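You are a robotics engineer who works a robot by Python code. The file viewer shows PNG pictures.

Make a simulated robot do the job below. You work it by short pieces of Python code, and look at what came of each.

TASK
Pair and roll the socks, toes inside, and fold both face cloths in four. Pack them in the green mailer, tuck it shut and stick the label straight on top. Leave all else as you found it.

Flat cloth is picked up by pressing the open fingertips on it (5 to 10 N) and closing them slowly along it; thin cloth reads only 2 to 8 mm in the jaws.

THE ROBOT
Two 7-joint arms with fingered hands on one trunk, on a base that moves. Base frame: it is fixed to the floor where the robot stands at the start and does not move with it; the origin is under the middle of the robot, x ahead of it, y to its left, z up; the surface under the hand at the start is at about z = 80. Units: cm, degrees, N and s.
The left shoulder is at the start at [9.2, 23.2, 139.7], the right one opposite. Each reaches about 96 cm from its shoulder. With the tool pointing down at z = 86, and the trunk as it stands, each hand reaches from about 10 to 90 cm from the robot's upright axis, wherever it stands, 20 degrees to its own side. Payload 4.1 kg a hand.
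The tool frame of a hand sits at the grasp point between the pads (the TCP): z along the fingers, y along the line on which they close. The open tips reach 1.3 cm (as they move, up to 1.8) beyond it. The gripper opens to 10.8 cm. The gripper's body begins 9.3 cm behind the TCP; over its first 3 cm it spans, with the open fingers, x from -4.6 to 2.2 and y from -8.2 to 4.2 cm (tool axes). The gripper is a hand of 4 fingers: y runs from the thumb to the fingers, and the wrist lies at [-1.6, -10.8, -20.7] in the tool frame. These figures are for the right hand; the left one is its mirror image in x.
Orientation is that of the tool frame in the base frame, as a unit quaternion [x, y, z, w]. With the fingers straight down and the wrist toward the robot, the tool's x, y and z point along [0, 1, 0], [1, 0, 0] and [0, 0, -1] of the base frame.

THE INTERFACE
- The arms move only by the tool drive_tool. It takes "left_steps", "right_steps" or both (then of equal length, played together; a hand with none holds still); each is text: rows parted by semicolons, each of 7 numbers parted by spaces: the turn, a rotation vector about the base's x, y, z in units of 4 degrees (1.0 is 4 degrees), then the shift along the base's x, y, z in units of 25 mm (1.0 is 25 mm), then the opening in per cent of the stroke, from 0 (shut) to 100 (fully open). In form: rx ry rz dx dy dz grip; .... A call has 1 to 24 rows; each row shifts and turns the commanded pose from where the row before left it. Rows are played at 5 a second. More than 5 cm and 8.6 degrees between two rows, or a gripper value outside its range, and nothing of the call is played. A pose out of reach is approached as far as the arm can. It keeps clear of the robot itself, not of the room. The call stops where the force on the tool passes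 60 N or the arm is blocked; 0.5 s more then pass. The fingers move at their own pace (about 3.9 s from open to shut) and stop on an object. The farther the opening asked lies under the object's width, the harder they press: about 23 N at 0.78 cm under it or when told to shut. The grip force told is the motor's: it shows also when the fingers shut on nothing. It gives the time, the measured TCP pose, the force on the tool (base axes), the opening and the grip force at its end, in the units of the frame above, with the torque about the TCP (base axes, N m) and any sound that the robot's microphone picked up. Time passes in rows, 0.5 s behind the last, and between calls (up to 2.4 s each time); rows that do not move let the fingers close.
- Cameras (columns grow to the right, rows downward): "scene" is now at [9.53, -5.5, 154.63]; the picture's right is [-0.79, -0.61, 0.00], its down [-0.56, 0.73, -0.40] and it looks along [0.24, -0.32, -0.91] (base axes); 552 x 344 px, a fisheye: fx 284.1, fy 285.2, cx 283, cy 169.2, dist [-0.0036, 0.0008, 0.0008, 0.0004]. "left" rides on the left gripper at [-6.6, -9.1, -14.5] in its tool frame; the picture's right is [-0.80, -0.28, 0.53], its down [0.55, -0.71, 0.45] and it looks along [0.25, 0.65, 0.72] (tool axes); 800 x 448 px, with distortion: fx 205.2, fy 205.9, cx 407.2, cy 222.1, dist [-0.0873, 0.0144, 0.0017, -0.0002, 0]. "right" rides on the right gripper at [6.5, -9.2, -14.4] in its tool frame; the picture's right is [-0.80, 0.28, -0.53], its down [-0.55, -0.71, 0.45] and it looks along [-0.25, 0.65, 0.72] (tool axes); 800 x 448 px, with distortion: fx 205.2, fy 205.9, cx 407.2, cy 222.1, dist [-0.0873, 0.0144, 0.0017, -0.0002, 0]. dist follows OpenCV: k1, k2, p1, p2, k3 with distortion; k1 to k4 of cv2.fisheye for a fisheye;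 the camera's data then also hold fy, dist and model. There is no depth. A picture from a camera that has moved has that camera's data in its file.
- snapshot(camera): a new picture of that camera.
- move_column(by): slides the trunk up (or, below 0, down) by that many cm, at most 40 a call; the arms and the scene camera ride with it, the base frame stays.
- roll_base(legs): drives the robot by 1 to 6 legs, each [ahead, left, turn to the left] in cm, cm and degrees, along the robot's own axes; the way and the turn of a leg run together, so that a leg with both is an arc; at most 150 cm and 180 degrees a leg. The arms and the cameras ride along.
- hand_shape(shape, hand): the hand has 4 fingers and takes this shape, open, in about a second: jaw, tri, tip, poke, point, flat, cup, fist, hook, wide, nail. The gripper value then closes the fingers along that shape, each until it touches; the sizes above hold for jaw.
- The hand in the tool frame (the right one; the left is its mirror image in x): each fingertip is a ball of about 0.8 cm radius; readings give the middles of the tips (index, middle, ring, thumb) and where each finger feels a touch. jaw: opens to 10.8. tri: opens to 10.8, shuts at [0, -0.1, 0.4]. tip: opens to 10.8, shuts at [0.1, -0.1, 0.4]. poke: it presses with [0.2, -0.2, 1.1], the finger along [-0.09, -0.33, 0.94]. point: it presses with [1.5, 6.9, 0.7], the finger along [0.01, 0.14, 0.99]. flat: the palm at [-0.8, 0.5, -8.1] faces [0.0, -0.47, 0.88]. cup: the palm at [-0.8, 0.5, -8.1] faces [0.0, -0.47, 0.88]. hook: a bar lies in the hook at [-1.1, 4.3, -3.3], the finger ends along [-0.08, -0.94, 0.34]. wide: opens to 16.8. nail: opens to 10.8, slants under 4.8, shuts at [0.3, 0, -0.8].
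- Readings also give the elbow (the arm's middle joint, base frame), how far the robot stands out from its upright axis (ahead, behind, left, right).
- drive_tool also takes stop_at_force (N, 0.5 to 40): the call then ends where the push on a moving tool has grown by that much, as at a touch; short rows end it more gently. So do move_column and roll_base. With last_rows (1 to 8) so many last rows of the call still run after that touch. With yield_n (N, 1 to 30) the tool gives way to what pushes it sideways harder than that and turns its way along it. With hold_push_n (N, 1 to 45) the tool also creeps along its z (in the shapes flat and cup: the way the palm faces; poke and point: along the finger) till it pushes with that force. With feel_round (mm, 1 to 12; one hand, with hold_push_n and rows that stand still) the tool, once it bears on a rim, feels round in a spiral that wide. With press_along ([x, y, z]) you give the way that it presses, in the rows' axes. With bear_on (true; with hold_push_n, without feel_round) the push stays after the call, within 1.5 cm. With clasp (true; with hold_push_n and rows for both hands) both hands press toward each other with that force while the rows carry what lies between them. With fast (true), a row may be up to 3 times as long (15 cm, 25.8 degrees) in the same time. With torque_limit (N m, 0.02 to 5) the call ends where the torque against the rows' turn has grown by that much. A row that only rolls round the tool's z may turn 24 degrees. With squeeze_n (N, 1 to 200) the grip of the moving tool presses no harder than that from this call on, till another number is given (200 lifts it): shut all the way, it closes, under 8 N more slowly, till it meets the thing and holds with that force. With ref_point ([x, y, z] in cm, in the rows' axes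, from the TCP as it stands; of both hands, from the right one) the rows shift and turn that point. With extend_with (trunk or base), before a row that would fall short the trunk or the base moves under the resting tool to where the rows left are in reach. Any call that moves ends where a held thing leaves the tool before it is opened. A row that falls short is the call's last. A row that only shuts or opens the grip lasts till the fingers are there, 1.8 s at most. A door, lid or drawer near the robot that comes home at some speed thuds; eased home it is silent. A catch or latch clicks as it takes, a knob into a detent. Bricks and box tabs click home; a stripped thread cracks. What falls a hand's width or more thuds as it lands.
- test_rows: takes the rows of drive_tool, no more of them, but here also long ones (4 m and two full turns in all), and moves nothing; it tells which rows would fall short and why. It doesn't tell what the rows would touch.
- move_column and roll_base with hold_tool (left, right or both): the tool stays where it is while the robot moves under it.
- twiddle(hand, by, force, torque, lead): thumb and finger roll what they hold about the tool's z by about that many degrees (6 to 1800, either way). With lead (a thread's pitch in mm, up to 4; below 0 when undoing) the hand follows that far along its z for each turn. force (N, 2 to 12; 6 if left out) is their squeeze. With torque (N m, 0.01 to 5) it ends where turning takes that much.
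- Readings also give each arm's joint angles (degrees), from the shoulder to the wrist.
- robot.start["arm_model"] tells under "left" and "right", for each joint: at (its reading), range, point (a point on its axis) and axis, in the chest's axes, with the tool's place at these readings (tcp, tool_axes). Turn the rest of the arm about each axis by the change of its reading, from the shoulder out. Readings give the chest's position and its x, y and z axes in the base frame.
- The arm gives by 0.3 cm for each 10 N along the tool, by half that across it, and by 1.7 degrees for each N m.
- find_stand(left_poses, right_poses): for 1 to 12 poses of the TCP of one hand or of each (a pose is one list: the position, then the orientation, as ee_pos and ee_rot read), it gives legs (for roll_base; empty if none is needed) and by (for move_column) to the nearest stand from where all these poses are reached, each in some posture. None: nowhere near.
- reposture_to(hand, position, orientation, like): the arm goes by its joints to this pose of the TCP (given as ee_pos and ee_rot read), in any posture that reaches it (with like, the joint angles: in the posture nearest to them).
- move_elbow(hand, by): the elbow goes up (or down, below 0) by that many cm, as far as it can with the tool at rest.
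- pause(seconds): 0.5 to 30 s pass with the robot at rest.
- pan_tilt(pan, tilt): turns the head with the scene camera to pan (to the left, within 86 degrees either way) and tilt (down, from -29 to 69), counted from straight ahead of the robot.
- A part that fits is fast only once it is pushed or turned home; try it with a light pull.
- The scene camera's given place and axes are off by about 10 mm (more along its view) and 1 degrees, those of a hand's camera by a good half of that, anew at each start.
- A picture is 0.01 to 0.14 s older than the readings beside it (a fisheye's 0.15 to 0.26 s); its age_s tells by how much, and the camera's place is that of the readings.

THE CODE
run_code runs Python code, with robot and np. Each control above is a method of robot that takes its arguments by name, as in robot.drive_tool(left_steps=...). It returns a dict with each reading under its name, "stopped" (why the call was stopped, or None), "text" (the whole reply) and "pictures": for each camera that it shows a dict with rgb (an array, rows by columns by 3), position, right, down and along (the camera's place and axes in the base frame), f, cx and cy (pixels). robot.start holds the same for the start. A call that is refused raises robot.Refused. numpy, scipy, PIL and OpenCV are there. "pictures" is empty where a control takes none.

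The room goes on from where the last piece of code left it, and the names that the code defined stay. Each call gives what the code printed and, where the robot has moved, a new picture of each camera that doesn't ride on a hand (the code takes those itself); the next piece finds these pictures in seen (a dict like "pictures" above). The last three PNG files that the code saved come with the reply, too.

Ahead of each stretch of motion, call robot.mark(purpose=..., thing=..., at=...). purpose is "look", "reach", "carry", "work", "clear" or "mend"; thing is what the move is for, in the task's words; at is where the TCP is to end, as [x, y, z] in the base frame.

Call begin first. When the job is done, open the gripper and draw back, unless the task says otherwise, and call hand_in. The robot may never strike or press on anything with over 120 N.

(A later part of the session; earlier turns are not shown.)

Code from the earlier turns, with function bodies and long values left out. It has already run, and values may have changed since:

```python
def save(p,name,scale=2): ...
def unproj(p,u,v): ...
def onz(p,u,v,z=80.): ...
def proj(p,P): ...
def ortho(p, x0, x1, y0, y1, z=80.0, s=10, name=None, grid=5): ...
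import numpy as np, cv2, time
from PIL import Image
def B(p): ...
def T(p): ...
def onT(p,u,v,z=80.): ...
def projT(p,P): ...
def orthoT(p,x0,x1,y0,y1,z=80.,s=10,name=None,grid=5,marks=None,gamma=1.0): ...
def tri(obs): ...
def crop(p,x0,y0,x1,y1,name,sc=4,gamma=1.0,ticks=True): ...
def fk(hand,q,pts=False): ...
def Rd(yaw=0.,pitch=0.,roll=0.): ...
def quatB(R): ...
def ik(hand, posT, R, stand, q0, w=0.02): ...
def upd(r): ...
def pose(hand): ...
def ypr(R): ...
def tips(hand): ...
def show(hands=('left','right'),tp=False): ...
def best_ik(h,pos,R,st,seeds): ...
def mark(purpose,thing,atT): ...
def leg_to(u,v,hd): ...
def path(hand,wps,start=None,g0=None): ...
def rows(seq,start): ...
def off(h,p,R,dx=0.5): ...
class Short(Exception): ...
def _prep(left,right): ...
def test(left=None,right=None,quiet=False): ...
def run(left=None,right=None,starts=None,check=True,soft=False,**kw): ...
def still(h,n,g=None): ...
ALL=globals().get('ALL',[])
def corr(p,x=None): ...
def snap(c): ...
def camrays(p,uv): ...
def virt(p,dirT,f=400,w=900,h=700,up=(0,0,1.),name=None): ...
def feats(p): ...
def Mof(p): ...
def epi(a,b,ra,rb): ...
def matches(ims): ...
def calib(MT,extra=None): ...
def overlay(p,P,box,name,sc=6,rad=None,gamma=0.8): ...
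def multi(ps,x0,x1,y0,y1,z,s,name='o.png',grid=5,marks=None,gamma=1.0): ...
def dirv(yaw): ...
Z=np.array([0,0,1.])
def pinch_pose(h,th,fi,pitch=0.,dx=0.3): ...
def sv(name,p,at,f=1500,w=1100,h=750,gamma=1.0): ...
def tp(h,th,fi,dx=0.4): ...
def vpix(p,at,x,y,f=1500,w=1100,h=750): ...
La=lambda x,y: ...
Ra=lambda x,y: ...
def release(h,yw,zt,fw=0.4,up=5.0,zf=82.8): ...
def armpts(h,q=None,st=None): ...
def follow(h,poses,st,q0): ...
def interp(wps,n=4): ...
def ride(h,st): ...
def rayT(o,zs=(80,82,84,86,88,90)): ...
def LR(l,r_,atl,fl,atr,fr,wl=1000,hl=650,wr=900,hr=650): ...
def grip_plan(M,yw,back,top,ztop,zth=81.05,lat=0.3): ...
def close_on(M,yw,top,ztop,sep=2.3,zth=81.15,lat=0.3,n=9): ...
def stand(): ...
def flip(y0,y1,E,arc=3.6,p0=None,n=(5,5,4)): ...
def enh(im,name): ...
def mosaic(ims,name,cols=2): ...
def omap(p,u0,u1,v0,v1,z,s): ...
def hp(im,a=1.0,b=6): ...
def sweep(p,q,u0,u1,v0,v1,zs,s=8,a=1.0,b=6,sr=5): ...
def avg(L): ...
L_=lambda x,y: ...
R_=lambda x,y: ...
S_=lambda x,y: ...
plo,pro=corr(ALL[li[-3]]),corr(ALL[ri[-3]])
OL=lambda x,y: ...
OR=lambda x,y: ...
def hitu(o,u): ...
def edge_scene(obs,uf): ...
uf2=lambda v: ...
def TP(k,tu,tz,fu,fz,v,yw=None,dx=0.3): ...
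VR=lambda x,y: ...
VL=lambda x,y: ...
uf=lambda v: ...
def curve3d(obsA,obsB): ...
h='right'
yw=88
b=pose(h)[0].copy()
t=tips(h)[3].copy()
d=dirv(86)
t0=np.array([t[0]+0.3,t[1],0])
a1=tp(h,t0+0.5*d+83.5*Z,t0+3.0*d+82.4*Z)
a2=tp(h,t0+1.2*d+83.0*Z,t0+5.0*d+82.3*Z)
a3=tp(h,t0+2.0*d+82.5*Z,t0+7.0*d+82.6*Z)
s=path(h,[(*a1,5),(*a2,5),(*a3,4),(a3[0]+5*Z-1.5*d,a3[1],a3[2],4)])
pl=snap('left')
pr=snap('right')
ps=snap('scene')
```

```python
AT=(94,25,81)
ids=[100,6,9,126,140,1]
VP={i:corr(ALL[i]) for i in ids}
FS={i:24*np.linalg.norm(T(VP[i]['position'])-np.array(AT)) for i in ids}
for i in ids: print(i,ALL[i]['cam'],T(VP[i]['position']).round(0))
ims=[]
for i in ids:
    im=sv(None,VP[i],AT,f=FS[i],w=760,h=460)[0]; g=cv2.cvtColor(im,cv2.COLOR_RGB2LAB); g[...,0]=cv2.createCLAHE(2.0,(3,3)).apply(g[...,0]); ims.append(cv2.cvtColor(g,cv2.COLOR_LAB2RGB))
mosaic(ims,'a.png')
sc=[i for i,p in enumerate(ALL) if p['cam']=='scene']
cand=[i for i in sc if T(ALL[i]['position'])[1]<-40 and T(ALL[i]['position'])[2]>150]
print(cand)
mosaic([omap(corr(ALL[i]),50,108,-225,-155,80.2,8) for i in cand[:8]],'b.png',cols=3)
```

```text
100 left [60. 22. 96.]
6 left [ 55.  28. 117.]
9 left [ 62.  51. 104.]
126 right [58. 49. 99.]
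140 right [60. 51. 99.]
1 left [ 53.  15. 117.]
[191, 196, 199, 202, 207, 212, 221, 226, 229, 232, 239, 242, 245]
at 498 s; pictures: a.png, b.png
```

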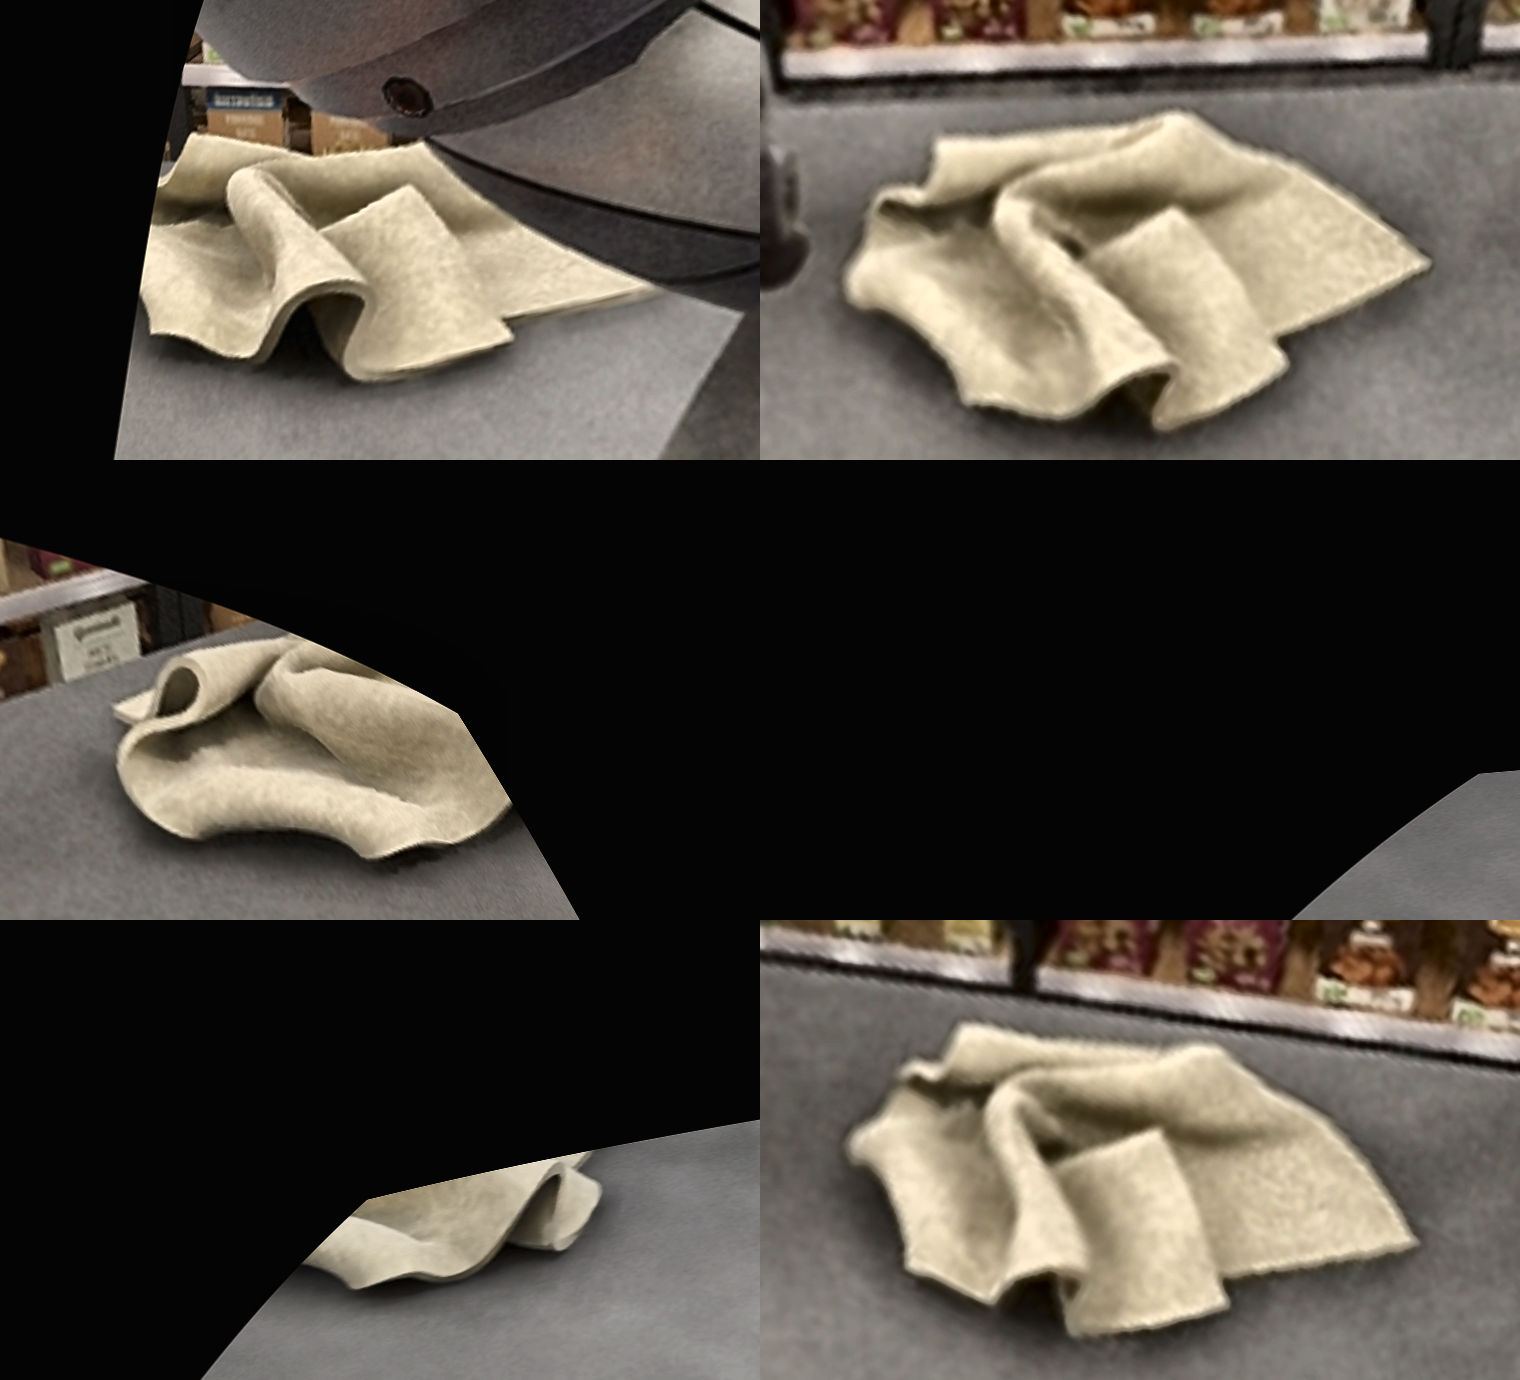

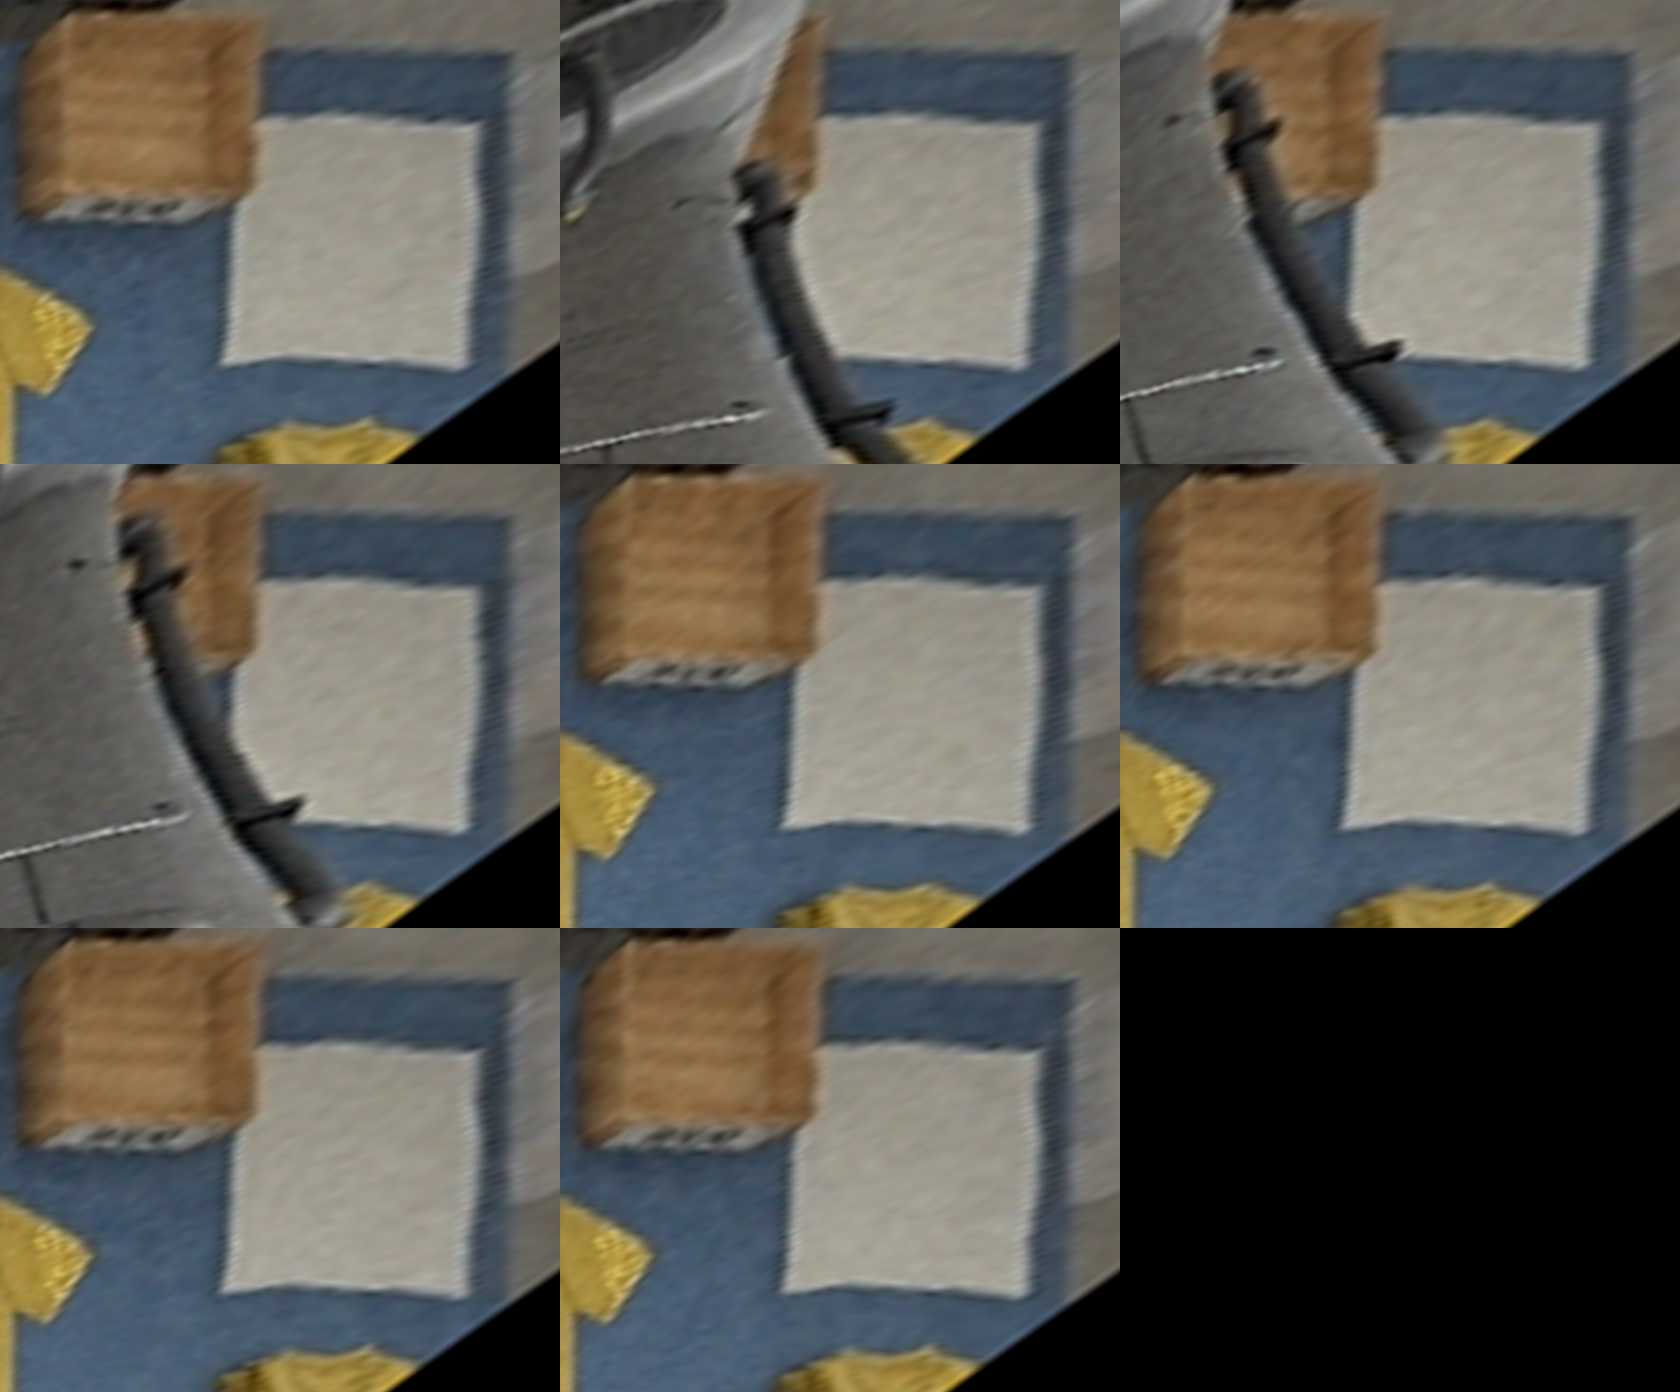

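```python
V=lambda i,x,y:vpix(VP[i],AT,x,y,FS[i],760,460)
pts={'C1':[V(6,672,265),V(1,658,323),V(100,660,290)],'C2':[V(100,510,337),V(6,528,368),V(1,468,383)],'C3':[V(100,152,333),V(6,205,402),V(1,147,348),V(9,372,397)],
'valleyL':[V(100,255,358),V(6,310,417),V(1,235,383),V(140,445,358)],'archtop':[V(100,358,288),V(6,410,366),V(1,322,352)],'valleyR':[V(100,360,380),V(6,400,430),V(1,312,414)],
'peak':[V(100,408,186),V(6,413,208),V(1,400,210)],'loop':[V(100,192,133),V(6,178,140),V(1,200,105),V(9,183,198)],'bump':[V(6,120,205),V(1,143,150),V(9,130,275)],'leftlow':[V(6,88,285),V(1,90,225),V(9,185,375)],'backpeak':[V(100,422,143),V(6,418,115),V(1,455,125)]}
PT={}
for k_,o in pts.items():
    P,e=tri(o); PT[k_]=P; print(k_,P.round(1),e)
print('C4',onT(*V(9,115,250),80.4))
seq=[PT[x] for x in ('C3','valleyL','archtop','valleyR','C2')]
print(sum(np.linalg.norm(a-b) for a,b in zip(seq[:-1],seq[1:])))
```

```text
C1 [92.6 13.2 79.5] [0.44, 0.08, 0.44]
C2 [86.7 19.9 80.4] [0.04, 0.12, 0.13]
C3 [85.7 32.1 80.6] [0.02, 0.08, 0.05, 0.11]
valleyL [85.4 28.4 79.9] [0.07, 0.31, 0.11, 0.26]
archtop [84.4 24.7 83.3] [0.15, 0.15, 0.03]
valleyR [84.1 25.  80.2] [0.18, 0.03, 0.21]
peak [92.4 23.8 83.6] [0.02, 0.02, 0.0]
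loop [95.8 33.1 84.6] [0.15, 0.17, 0.16, 0.15]
bump [95.1 35.8 82.3] [0.23, 0.1, 0.14]
leftlow [90.8 36.6 81.3] [0.33, 0.21, 0.53]
backpeak [99.  23.1 83.2] [0.36, 0.15, 0.24]
C4 [100.46  33.9   80.4 ]
17.751612748584066
at 498 s; pictures: none, as the robot has not moved
```

```python
for st in [(-2,26,0,138),(0,26,0,138),(3,26,0,138),(0,26,0,131),(3,26,0,131),(3,26,-5,134),(5,26,0,134)]:
    out=[]
    for yw_,pt in ((-20,6),(-35,6),(0,6)):
        q,e,a=ik('left',(86.5,31,81.3),Rd(yw_,pt),st,[70,10,-100,50,10,-30,90]); out.append((round(e,1),round(a,1),q.round(0).tolist()))
    print(st,*out)
# column front from pictures looking back
sv('a.png',plo,(10,-45,65),f=400,w=900,h=700); sv('b.png',pro,(10,-45,65),f=400,w=900,h=700)
```

```text
(-2, 26, 0, 138) (np.float64(6.1), np.float64(3.4), [66.0, 2.0, -143.0, 19.0, 88.0, -2.0, 60.0]) (np.float64(6.8), np.float64(5.1), [63.0, 6.0, -83.0, 21.0, 90.0, -15.0, -11.0]) (np.float64(6.0), np.float64(2.9), [66.0, 0.0, -145.0, 18.0, 71.0, -14.0, 94.0])
(0, 26, 0, 138) (np.float64(4.5), np.float64(2.6), [66.0, 2.0, -142.0, 19.0, 88.0, -2.0, 60.0]) (np.float64(5.3), np.float64(4.1), [62.0, 6.0, -81.0, 21.0, 90.0, -15.0, -13.0]) (np.float64(4.4), np.float64(2.2), [65.0, -0.0, -145.0, 18.0, 71.0, -14.0, 94.0])
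(3, 26, 0, 138) (np.float64(2.2), np.float64(1.4), [65.0, 1.0, -143.0, 20.0, 88.0, -2.0, 60.0]) (np.float64(3.1), np.float64(2.5), [61.0, 5.0, -78.0, 21.0, 90.0, -17.0, -15.0]) (np.float64(2.1), np.float64(1.1), [65.0, -1.0, -145.0, 18.0, 71.0, -15.0, 94.0])
(0, 26, 0, 131) (np.float64(1.5), np.float64(1.2), [69.0, 5.0, -109.0, 21.0, 89.0, -15.0, 29.0]) (np.float64(2.5), np.float64(2.3), [66.0, 7.0, -74.0, 21.0, 90.0, -23.0, -17.0]) (np.float64(1.3), np.float64(1.0), [72.0, -0.0, -142.0, 21.0, 87.0, -18.0, 78.0])
(3, 26, 0, 131) (np.float64(0.0), np.float64(0.0), [69.0, 12.0, -109.0, 36.0, 60.0, -15.0, 57.0]) (np.float64(0.3), np.float64(0.3), [65.0, 7.0, -71.0, 21.0, 89.0, -25.0, -18.0]) (np.float64(0.0), np.float64(0.0), [65.0, 9.0, -96.0, 33.0, 39.0, -32.0, 79.0])
(3, 26, -5, 134) (np.float64(0.0), np.float64(0.0), [66.0, 18.0, -116.0, 37.0, 44.0, -10.0, 80.0]) (np.float64(0.0), np.float64(0.0), [60.0, 14.0, -70.0, 28.0, 81.0, -22.0, -10.0]) (np.float64(0.0), np.float64(0.0), [61.0, 15.0, -97.0, 37.0, 33.0, -32.0, 86.0])
(5, 26, 0, 134) (np.float64(0.0), np.float64(0.0), [67.0, 12.0, -116.0, 36.0, 46.0, -11.0, 76.0]) (np.float64(0.0), np.float64(0.0), [62.0, 7.0, -71.0, 25.0, 83.0, -23.0, -14.0]) (np.float64(0.0), np.float64(0.0), [62.0, 9.0, -97.0, 35.0, 33.0, -32.0, 85.0])
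at 498 s; pictures: a.png, b.png
```

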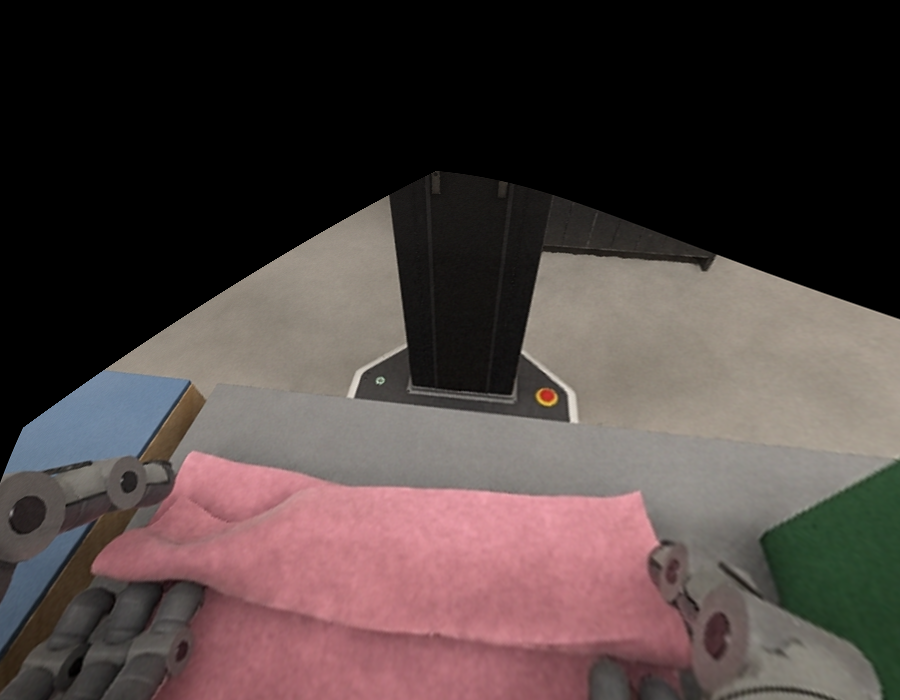

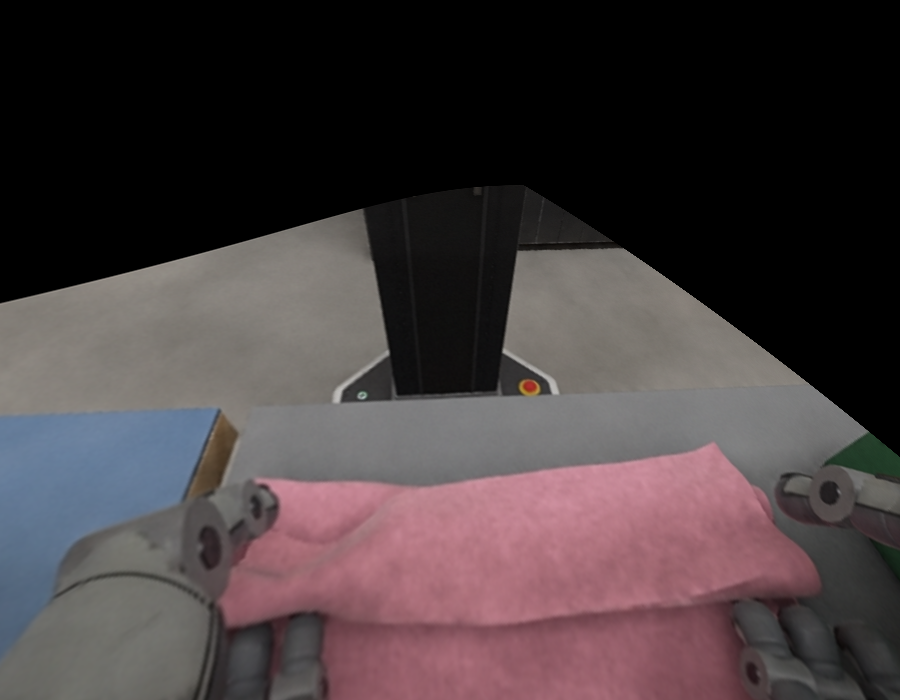

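```python
mark('clear','pink face cloth',(32,-52,98))
s=path('right',[((38,-43,95),Rd(82,0),35,5),((32,-52,98),Rd(75,0),35,6)])
r=run(right=s); show(('right',)); print(armpts('right')[0][3:].round(0).tolist(), armpts('left')[0][3:].round(0).tolist())
mark('reach','cream face cloth',(85,32,86))
lg=leg_to(9,28,0); print(lg)
r=upd(robot.roll_base(legs=[lg])); r=upd(robot.pan_tilt(pan=0,tilt=52)); show()
ps=avg([snap('scene') for _ in range(4)]); pl=snap('left'); pr=snap('right')
orthoT(ps,60,108,0,55,81,20,'a.png'); Image.fromarray(ps['rgb']).resize((1104,688),Image.LANCZOS).save('b.png')
```

```text
t 501.1 stopped None stand [ -4.34 -44.63  -0.2  137.86]
  right [ 31.99 -51.98  98.06] ypr [75.1  0.4 -0.2] F [-0.4  0.5 -0.8] w 3.68 gf 0.1 q [ 42.  57. -84. 141.  28. -50.  27.]
   * right joints allow a turn about the tool's z of: [120.0, -270.0]
[[25.0, -96.0, 123.0], [26.0, -86.0, 119.0], [30.0, -63.0, 119.0], [31.0, -60.0, 115.0]] [[19.0, 15.0, 142.0], [24.0, 10.0, 133.0], [34.0, -6.0, 120.0], [37.0, -8.0, 116.0]]
[13.78, 72.69, 0.2]
t 506.8 stopped None stand [  9.29  28.02   0.5  137.86]
  left [54.29 58.12 99.04] ypr [-44.3   0.2  -0.4] F [-1.4  0.2 -1.7] w 3.3 gf 0.2 q [  67.   86. -118.  125.   -7.  -13.   81.]
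  right [45.71 21.13 98.03] ypr [75.7 -0.  -0.3] F [-0.3  1.6 -0.1] w 3.68 gf 0.0 q [ 42.  57. -84. 141.  29. -50.  27.]
at 507 s; pictures: scene, a.png, b.png
```

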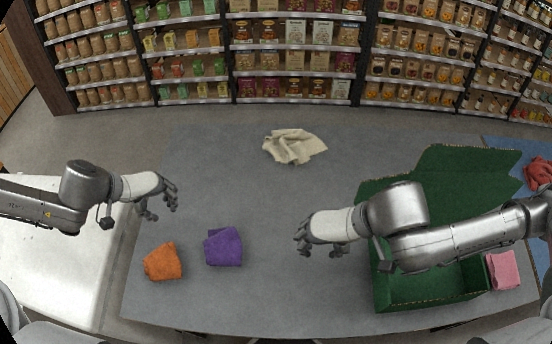

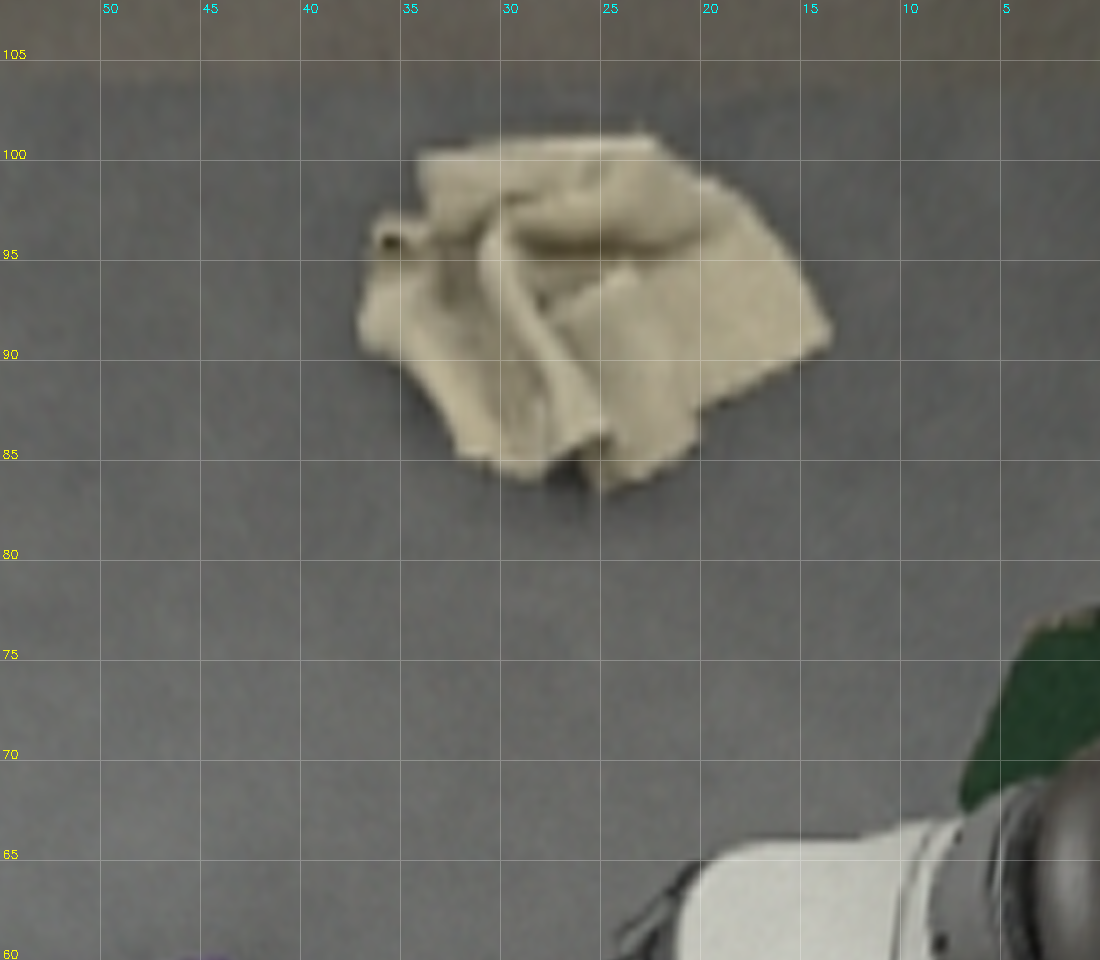

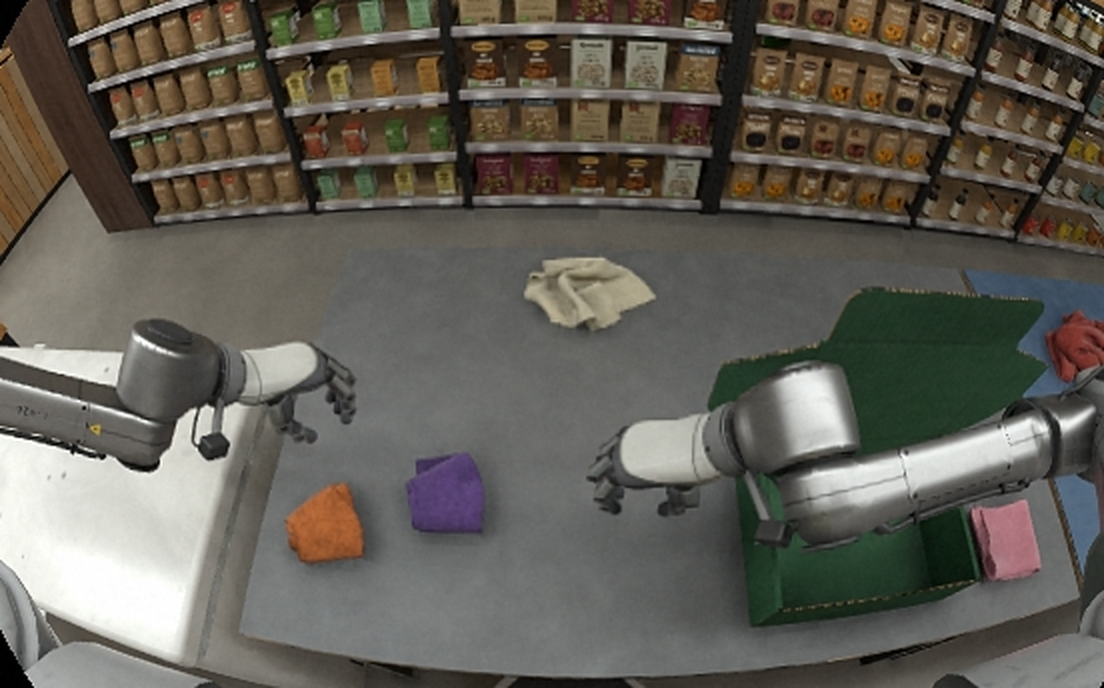

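```python
h='left'; yw=-30; d=dirv(yw); C3=np.array([85.6,32.1,0])
Q1=tp(h,C3-1.2*d+85.5*Z,C3+4.5*d+85.9*Z,0.3)
s=path(h,[((70,44,95),Rd(-36,2),38,7),(Q1[0]+np.array([-3,1.5,4]),Q1[1],Q1[2],6),(*Q1,4)])
r=run(left=s); show((h,),tp=True)
pl=avg([snap('left') for _ in range(3)])
enh(sv(None,pl,(91,27,81),f=800,w=1200,h=800)[0],'a.png')
```

```text
t 511.3 stopped None stand [  9.47  27.81   0.5  137.92]
  left [86.89 31.   86.09] ypr [-30.3   3.7   0.2] F [-1.3  1.2 -0.3] w 4.26 gf 0.0 q [  71.   19. -119.   52.   32.   -9.   85.]
    tips [[88.98, 28.77, 85.86], [89.8, 30.36, 85.92], [90.79, 31.92, 86.26], [84.59, 32.64, 85.6]]
   * left joints allow a turn about the tool's z of: [20.0, -70.0]
at 511 s; pictures: scene, a.png
```

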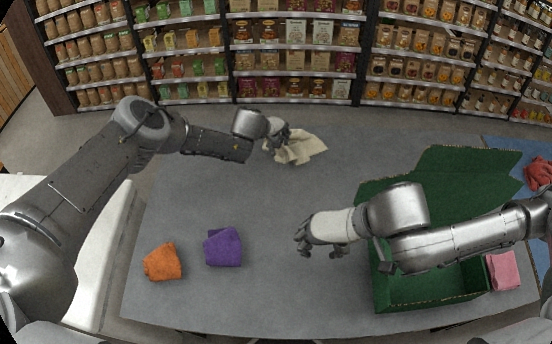

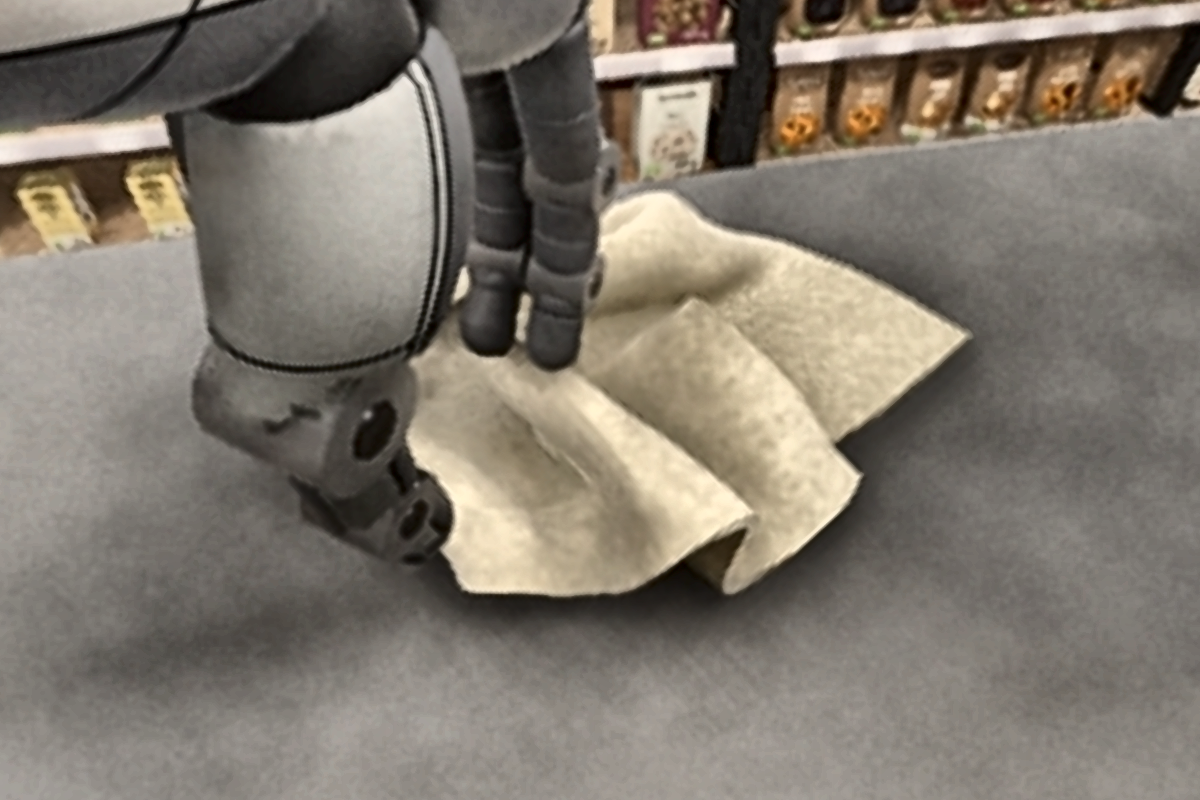

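```python
pl0=pl
Q2=tp(h,C3-1.2*d+81.2*Z,C3+4.5*d+81.55*Z,0.3)
r=run(left=path(h,[(*Q2,10)]),stop_at_force=6); show((h,),tp=True)
pl=avg([snap('left') for _ in range(3)])
enh(sv(None,pl,(90,28,81),f=800,w=1200,h=800)[0],'a.png')
```

```text
t 513.8 stopped None stand [  9.38  27.79   0.5  137.92]
  left [87.01 30.97 81.86] ypr [-29.8   4.1  -0.1] F [-1.5 -0.9  3.4] w 4.29 gf 0.1 q [  66.   12. -122.   38.   38.   -3.   82.]
    tips [[89.12, 28.76, 81.66], [90.0, 30.47, 81.64], [90.9, 31.93, 82.03], [84.7, 32.6, 81.35]]
   * left joints allow a turn about the tool's z of: [10.0, -60.0]
at 514 s; pictures: scene, a.png
```

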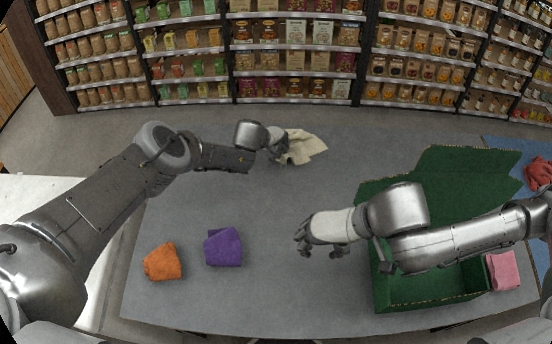

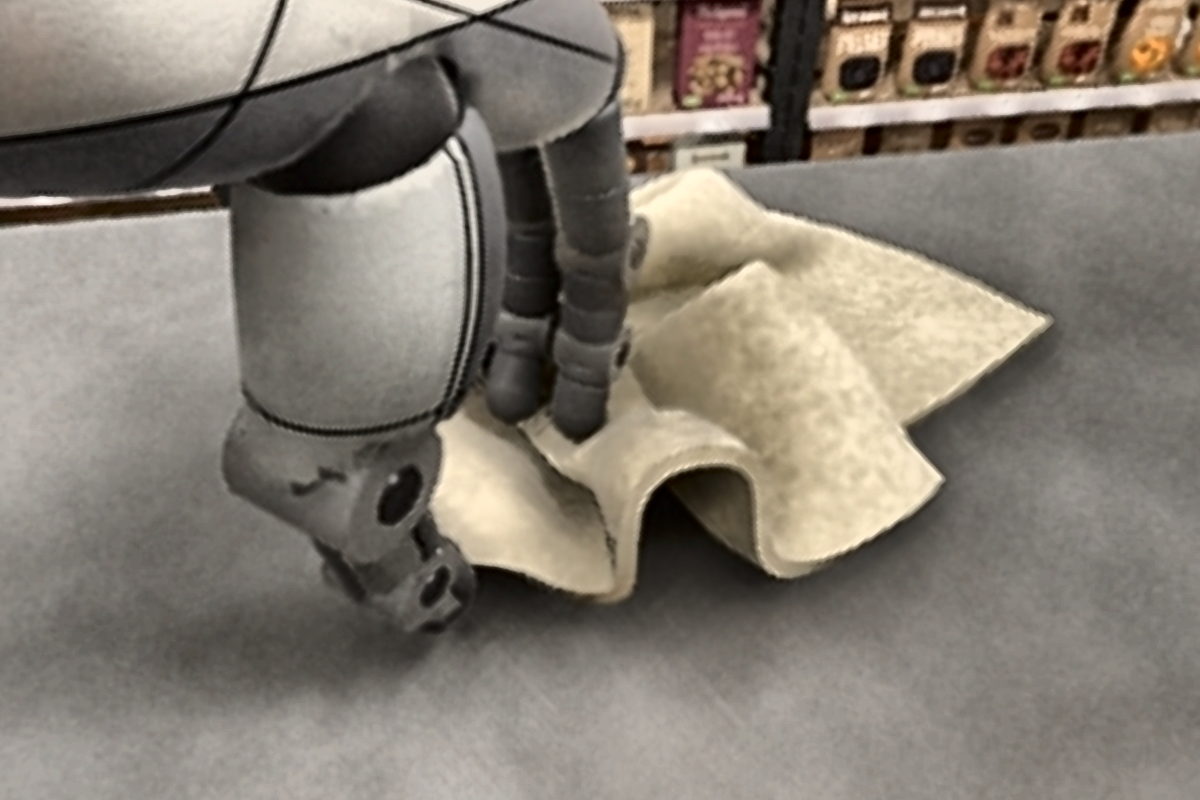

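```python
yw=-8; d=dirv(yw); C3=np.array([85.6,32.35,0])
Q1=tp(h,C3-1.3*d+82.6*Z,C3+4.3*d+84.0*Z,0.3); Q2=tp(h,C3-1.3*d+81.2*Z,C3+4.3*d+81.55*Z,0.3)
p,R=pose(h)
s=path(h,[(p+1.6*Z,Rd(-28,12),None,3),(*Q1,3),(*Q2,5)])
r=run(left=s); show((h,),tp=True)
pl=avg([snap('left') for _ in range(2)])
enh(sv(None,pl,(89,30,81),f=850,w=1200,h=800)[0],'a.png')
```

```text
t 516.8 stopped None stand [  9.4   27.8    0.5  137.85]
  left [86.83 31.87 81.74] ypr [-7.9  3.3 -0.2] F [-1.   0.5  1.4] w 4.3 gf 0.1 q [ 57.  12. -90.  43.  26. -32.  76.]
    tips [[89.61, 30.61, 81.5], [89.79, 32.52, 81.48], [90.09, 34.21, 81.87], [84.08, 32.51, 81.27]]
   * left joints allow a turn about the tool's z of: [20.0, -30.0]
at 517 s; pictures: scene, a.png
```

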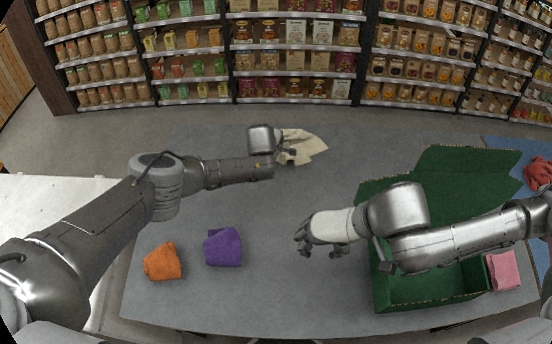

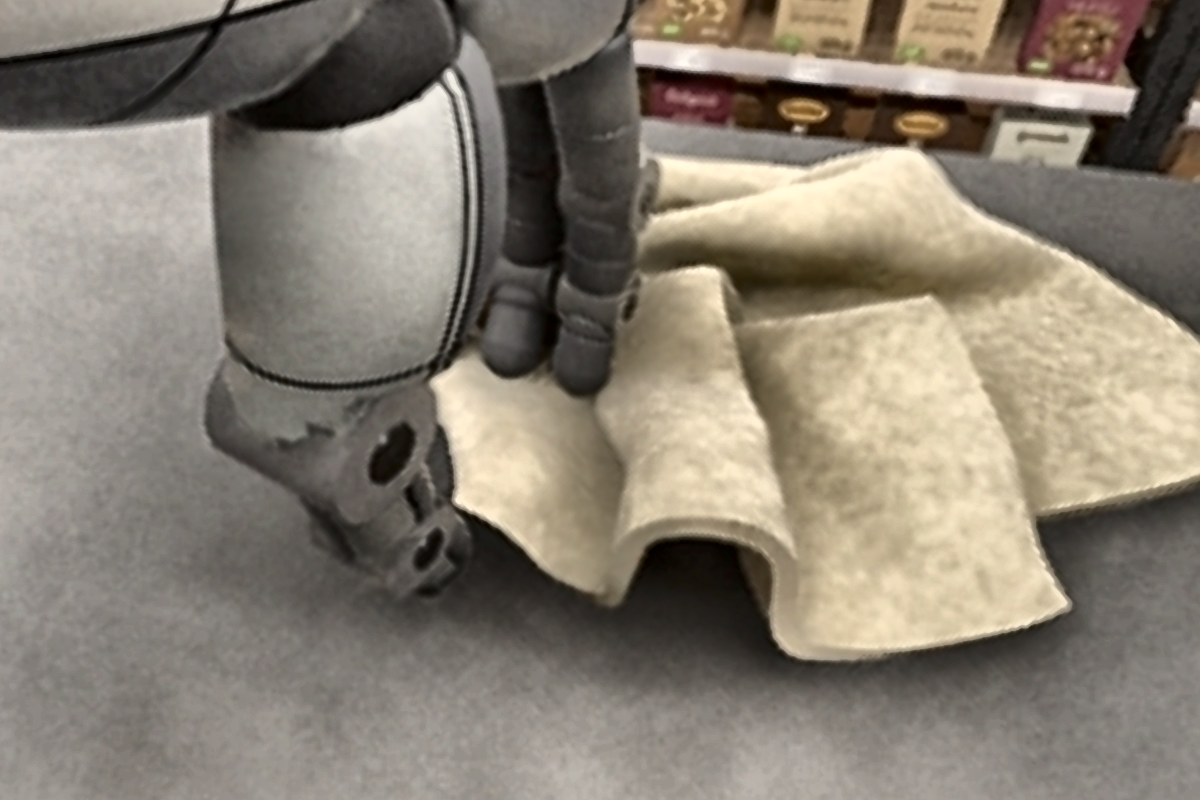

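```python
mark('work','spread the cream face cloth',(88.5,31.6,81.5))
Q3=tp(h,C3+0.9*d+81.05*Z,C3+4.2*d+81.45*Z,0.3); Q4=tp(h,C3+2.2*d+81.15*Z,C3+4.1*d+81.45*Z,0.3)
r=run(left=path(h,[(*Q3,7),(*Q4,5),(None,None,0,2),(None,None,0,1)]),soft=True); show((h,),tp=True)
pl=avg([snap('left') for _ in range(2)])
enh(sv(None,pl,(89,30,81),f=850,w=1200,h=800)[0],'a.png')
```

```text
t 520.6 stopped None stand [  9.35  27.79   0.5  137.85]
  left [88.67 31.65 81.65] ypr [-8.   9.   0.2] F [-2.3 -0.3  4.1] w 0.58 gf 23.0 q [ 55.   9. -88.  35.  15. -26.  83.]
    tips [[89.62, 30.52, 81.41], [90.03, 32.44, 81.46], [89.7, 34.3, 81.64], [88.21, 31.57, 81.45]]
   * left_mean force: [-1.91, 0.7, 4.07]
   * right_mean force: [-1.56, 0.28, -1.34]
   * left joints allow a turn about the tool's z of: [30.0, -30.0]
at 521 s; pictures: scene, a.png
```

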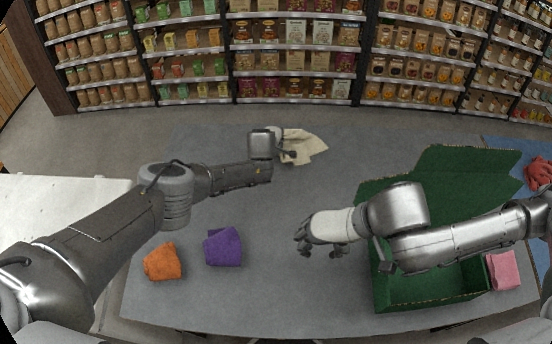

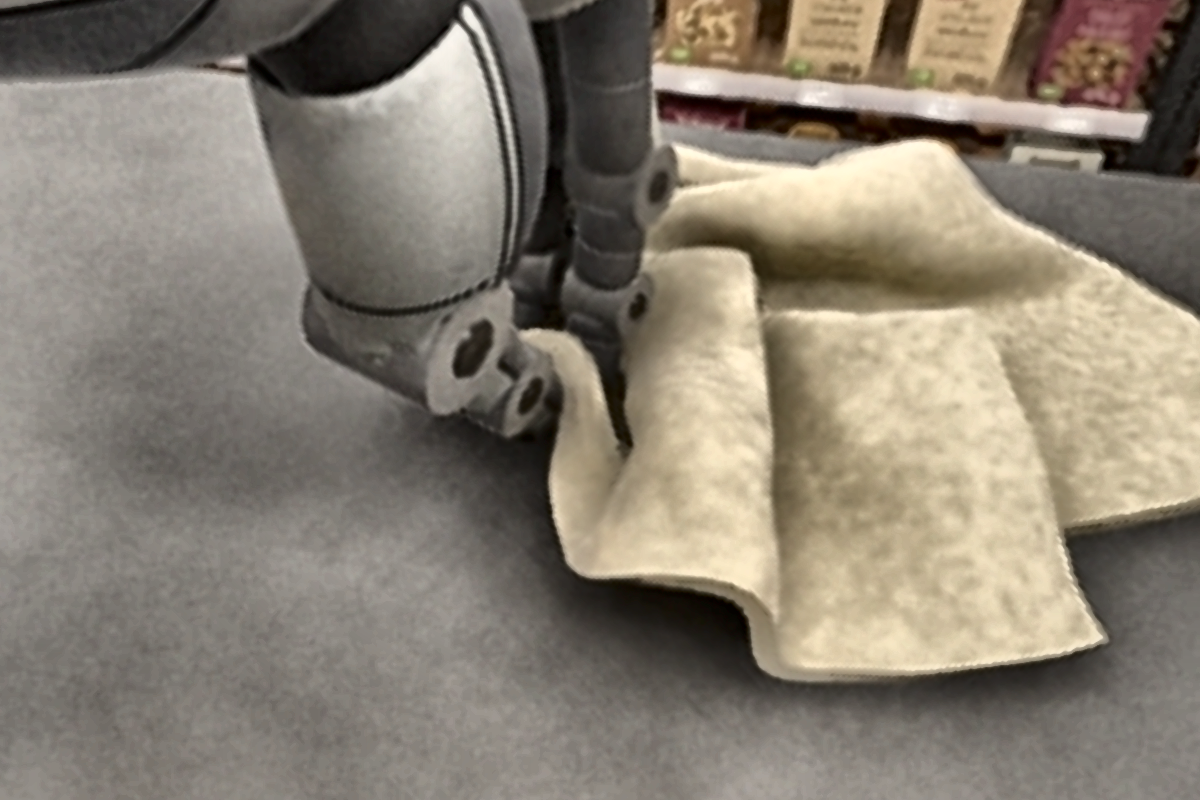

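```python
p,R=pose('left')
sL=path('left',[(p+np.array([-1.5,0.3,2.5]),Rd(-8,8),0,4),((78,33,88.5),Rd(-10,5),0,7),((66,31,89),Rd(-10,5),0,7)])
sR=path('right',[((45,10,100),Rd(55,0),38,14)])
r=run(left=sL,right=sR,soft=True); show()
ps=snap('scene'); pl=snap('left')
orthoT(ps,45,108,0,60,81,15,'a.png'); enh(sv(None,pl,(78,26,83),f=700,w=1100,h=750)[0],'b.png')
```

```text
t 525.5 stopped None stand [  9.35  27.8    0.5  137.91]
  left [65.96 31.06 88.93] ypr [-10.1   5.   -0.3] F [-0.1  1.  -1.5] w 0.5 gf 23.0 q [ 48.  33. -89. 104.   4. -68.  93.]
  right [ 45.    10.16 100.  ] ypr [54.9  0.  -0.3] F [-0.8  0.4 -1.6] w 3.97 gf 0.0 q [  56.   77. -113.  144.   -5.  -38.   68.]
   * left joints allow a turn about the tool's z of: [290.0, -100.0]
   * right joints allow a turn about the tool's z of: [10.0, -50.0]
at 526 s; pictures: scene, a.png, b.png
```

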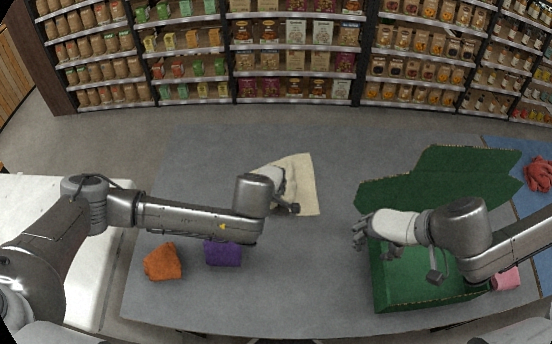

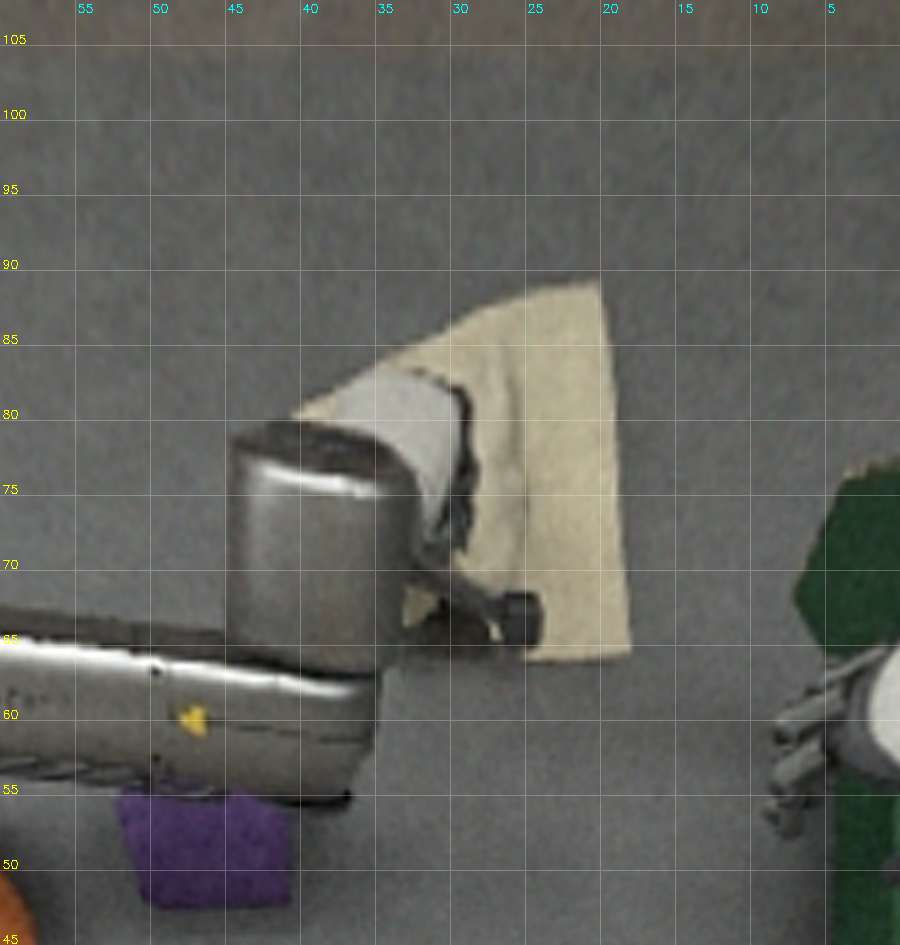

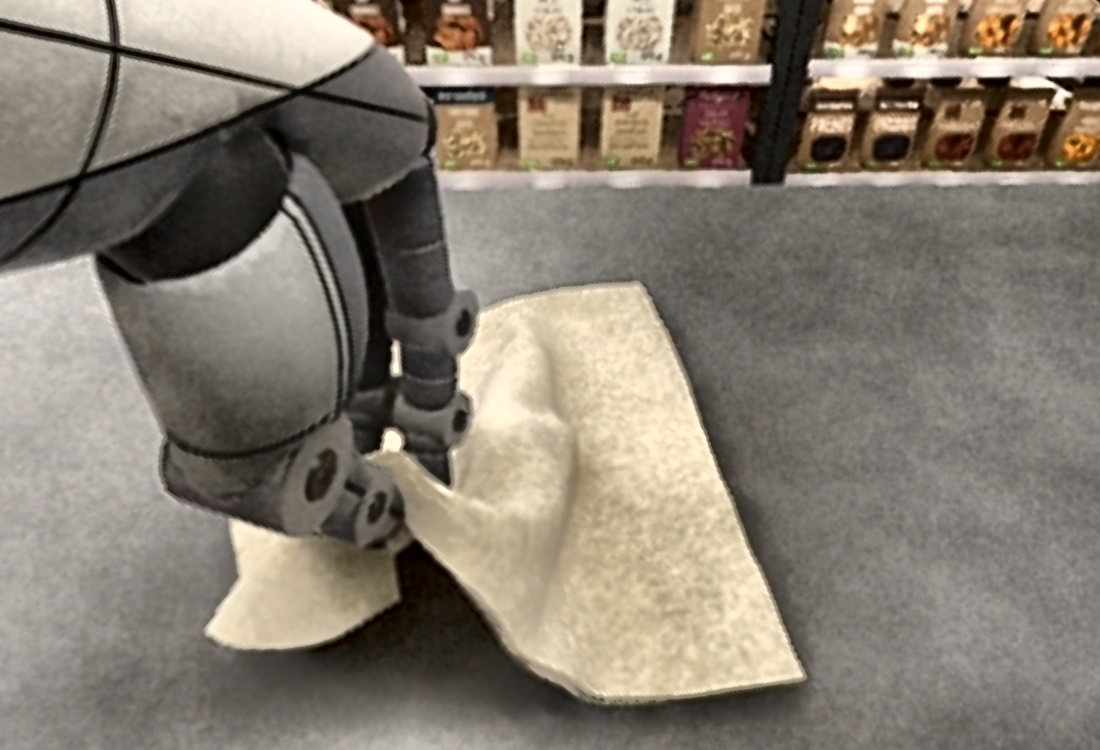

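```python
for x in [(207,632),(290,650),(398,600),(232,520),(805,680),(640,283)]:
    print(x,onT(*vpix(pl,(78,26,83),*x,700,1100,750),80.5).round(1))
pr=snap('right'); enh(sv(None,pr,(70,33,83),f=1000,w=1100,h=750)[0],'a.png')
```

```text
(207, 632) [67.3 38.2 80.5]
(290, 650) [66.6 35.2 80.5]
(398, 600) [68.4 31.8 80.5]
(232, 520) [72.3 38.9 80.5]
(805, 680) [65.  18.1 80.5]
(640, 283) [89.7 20.2 80.5]
at 526 s; pictures: a.png
```

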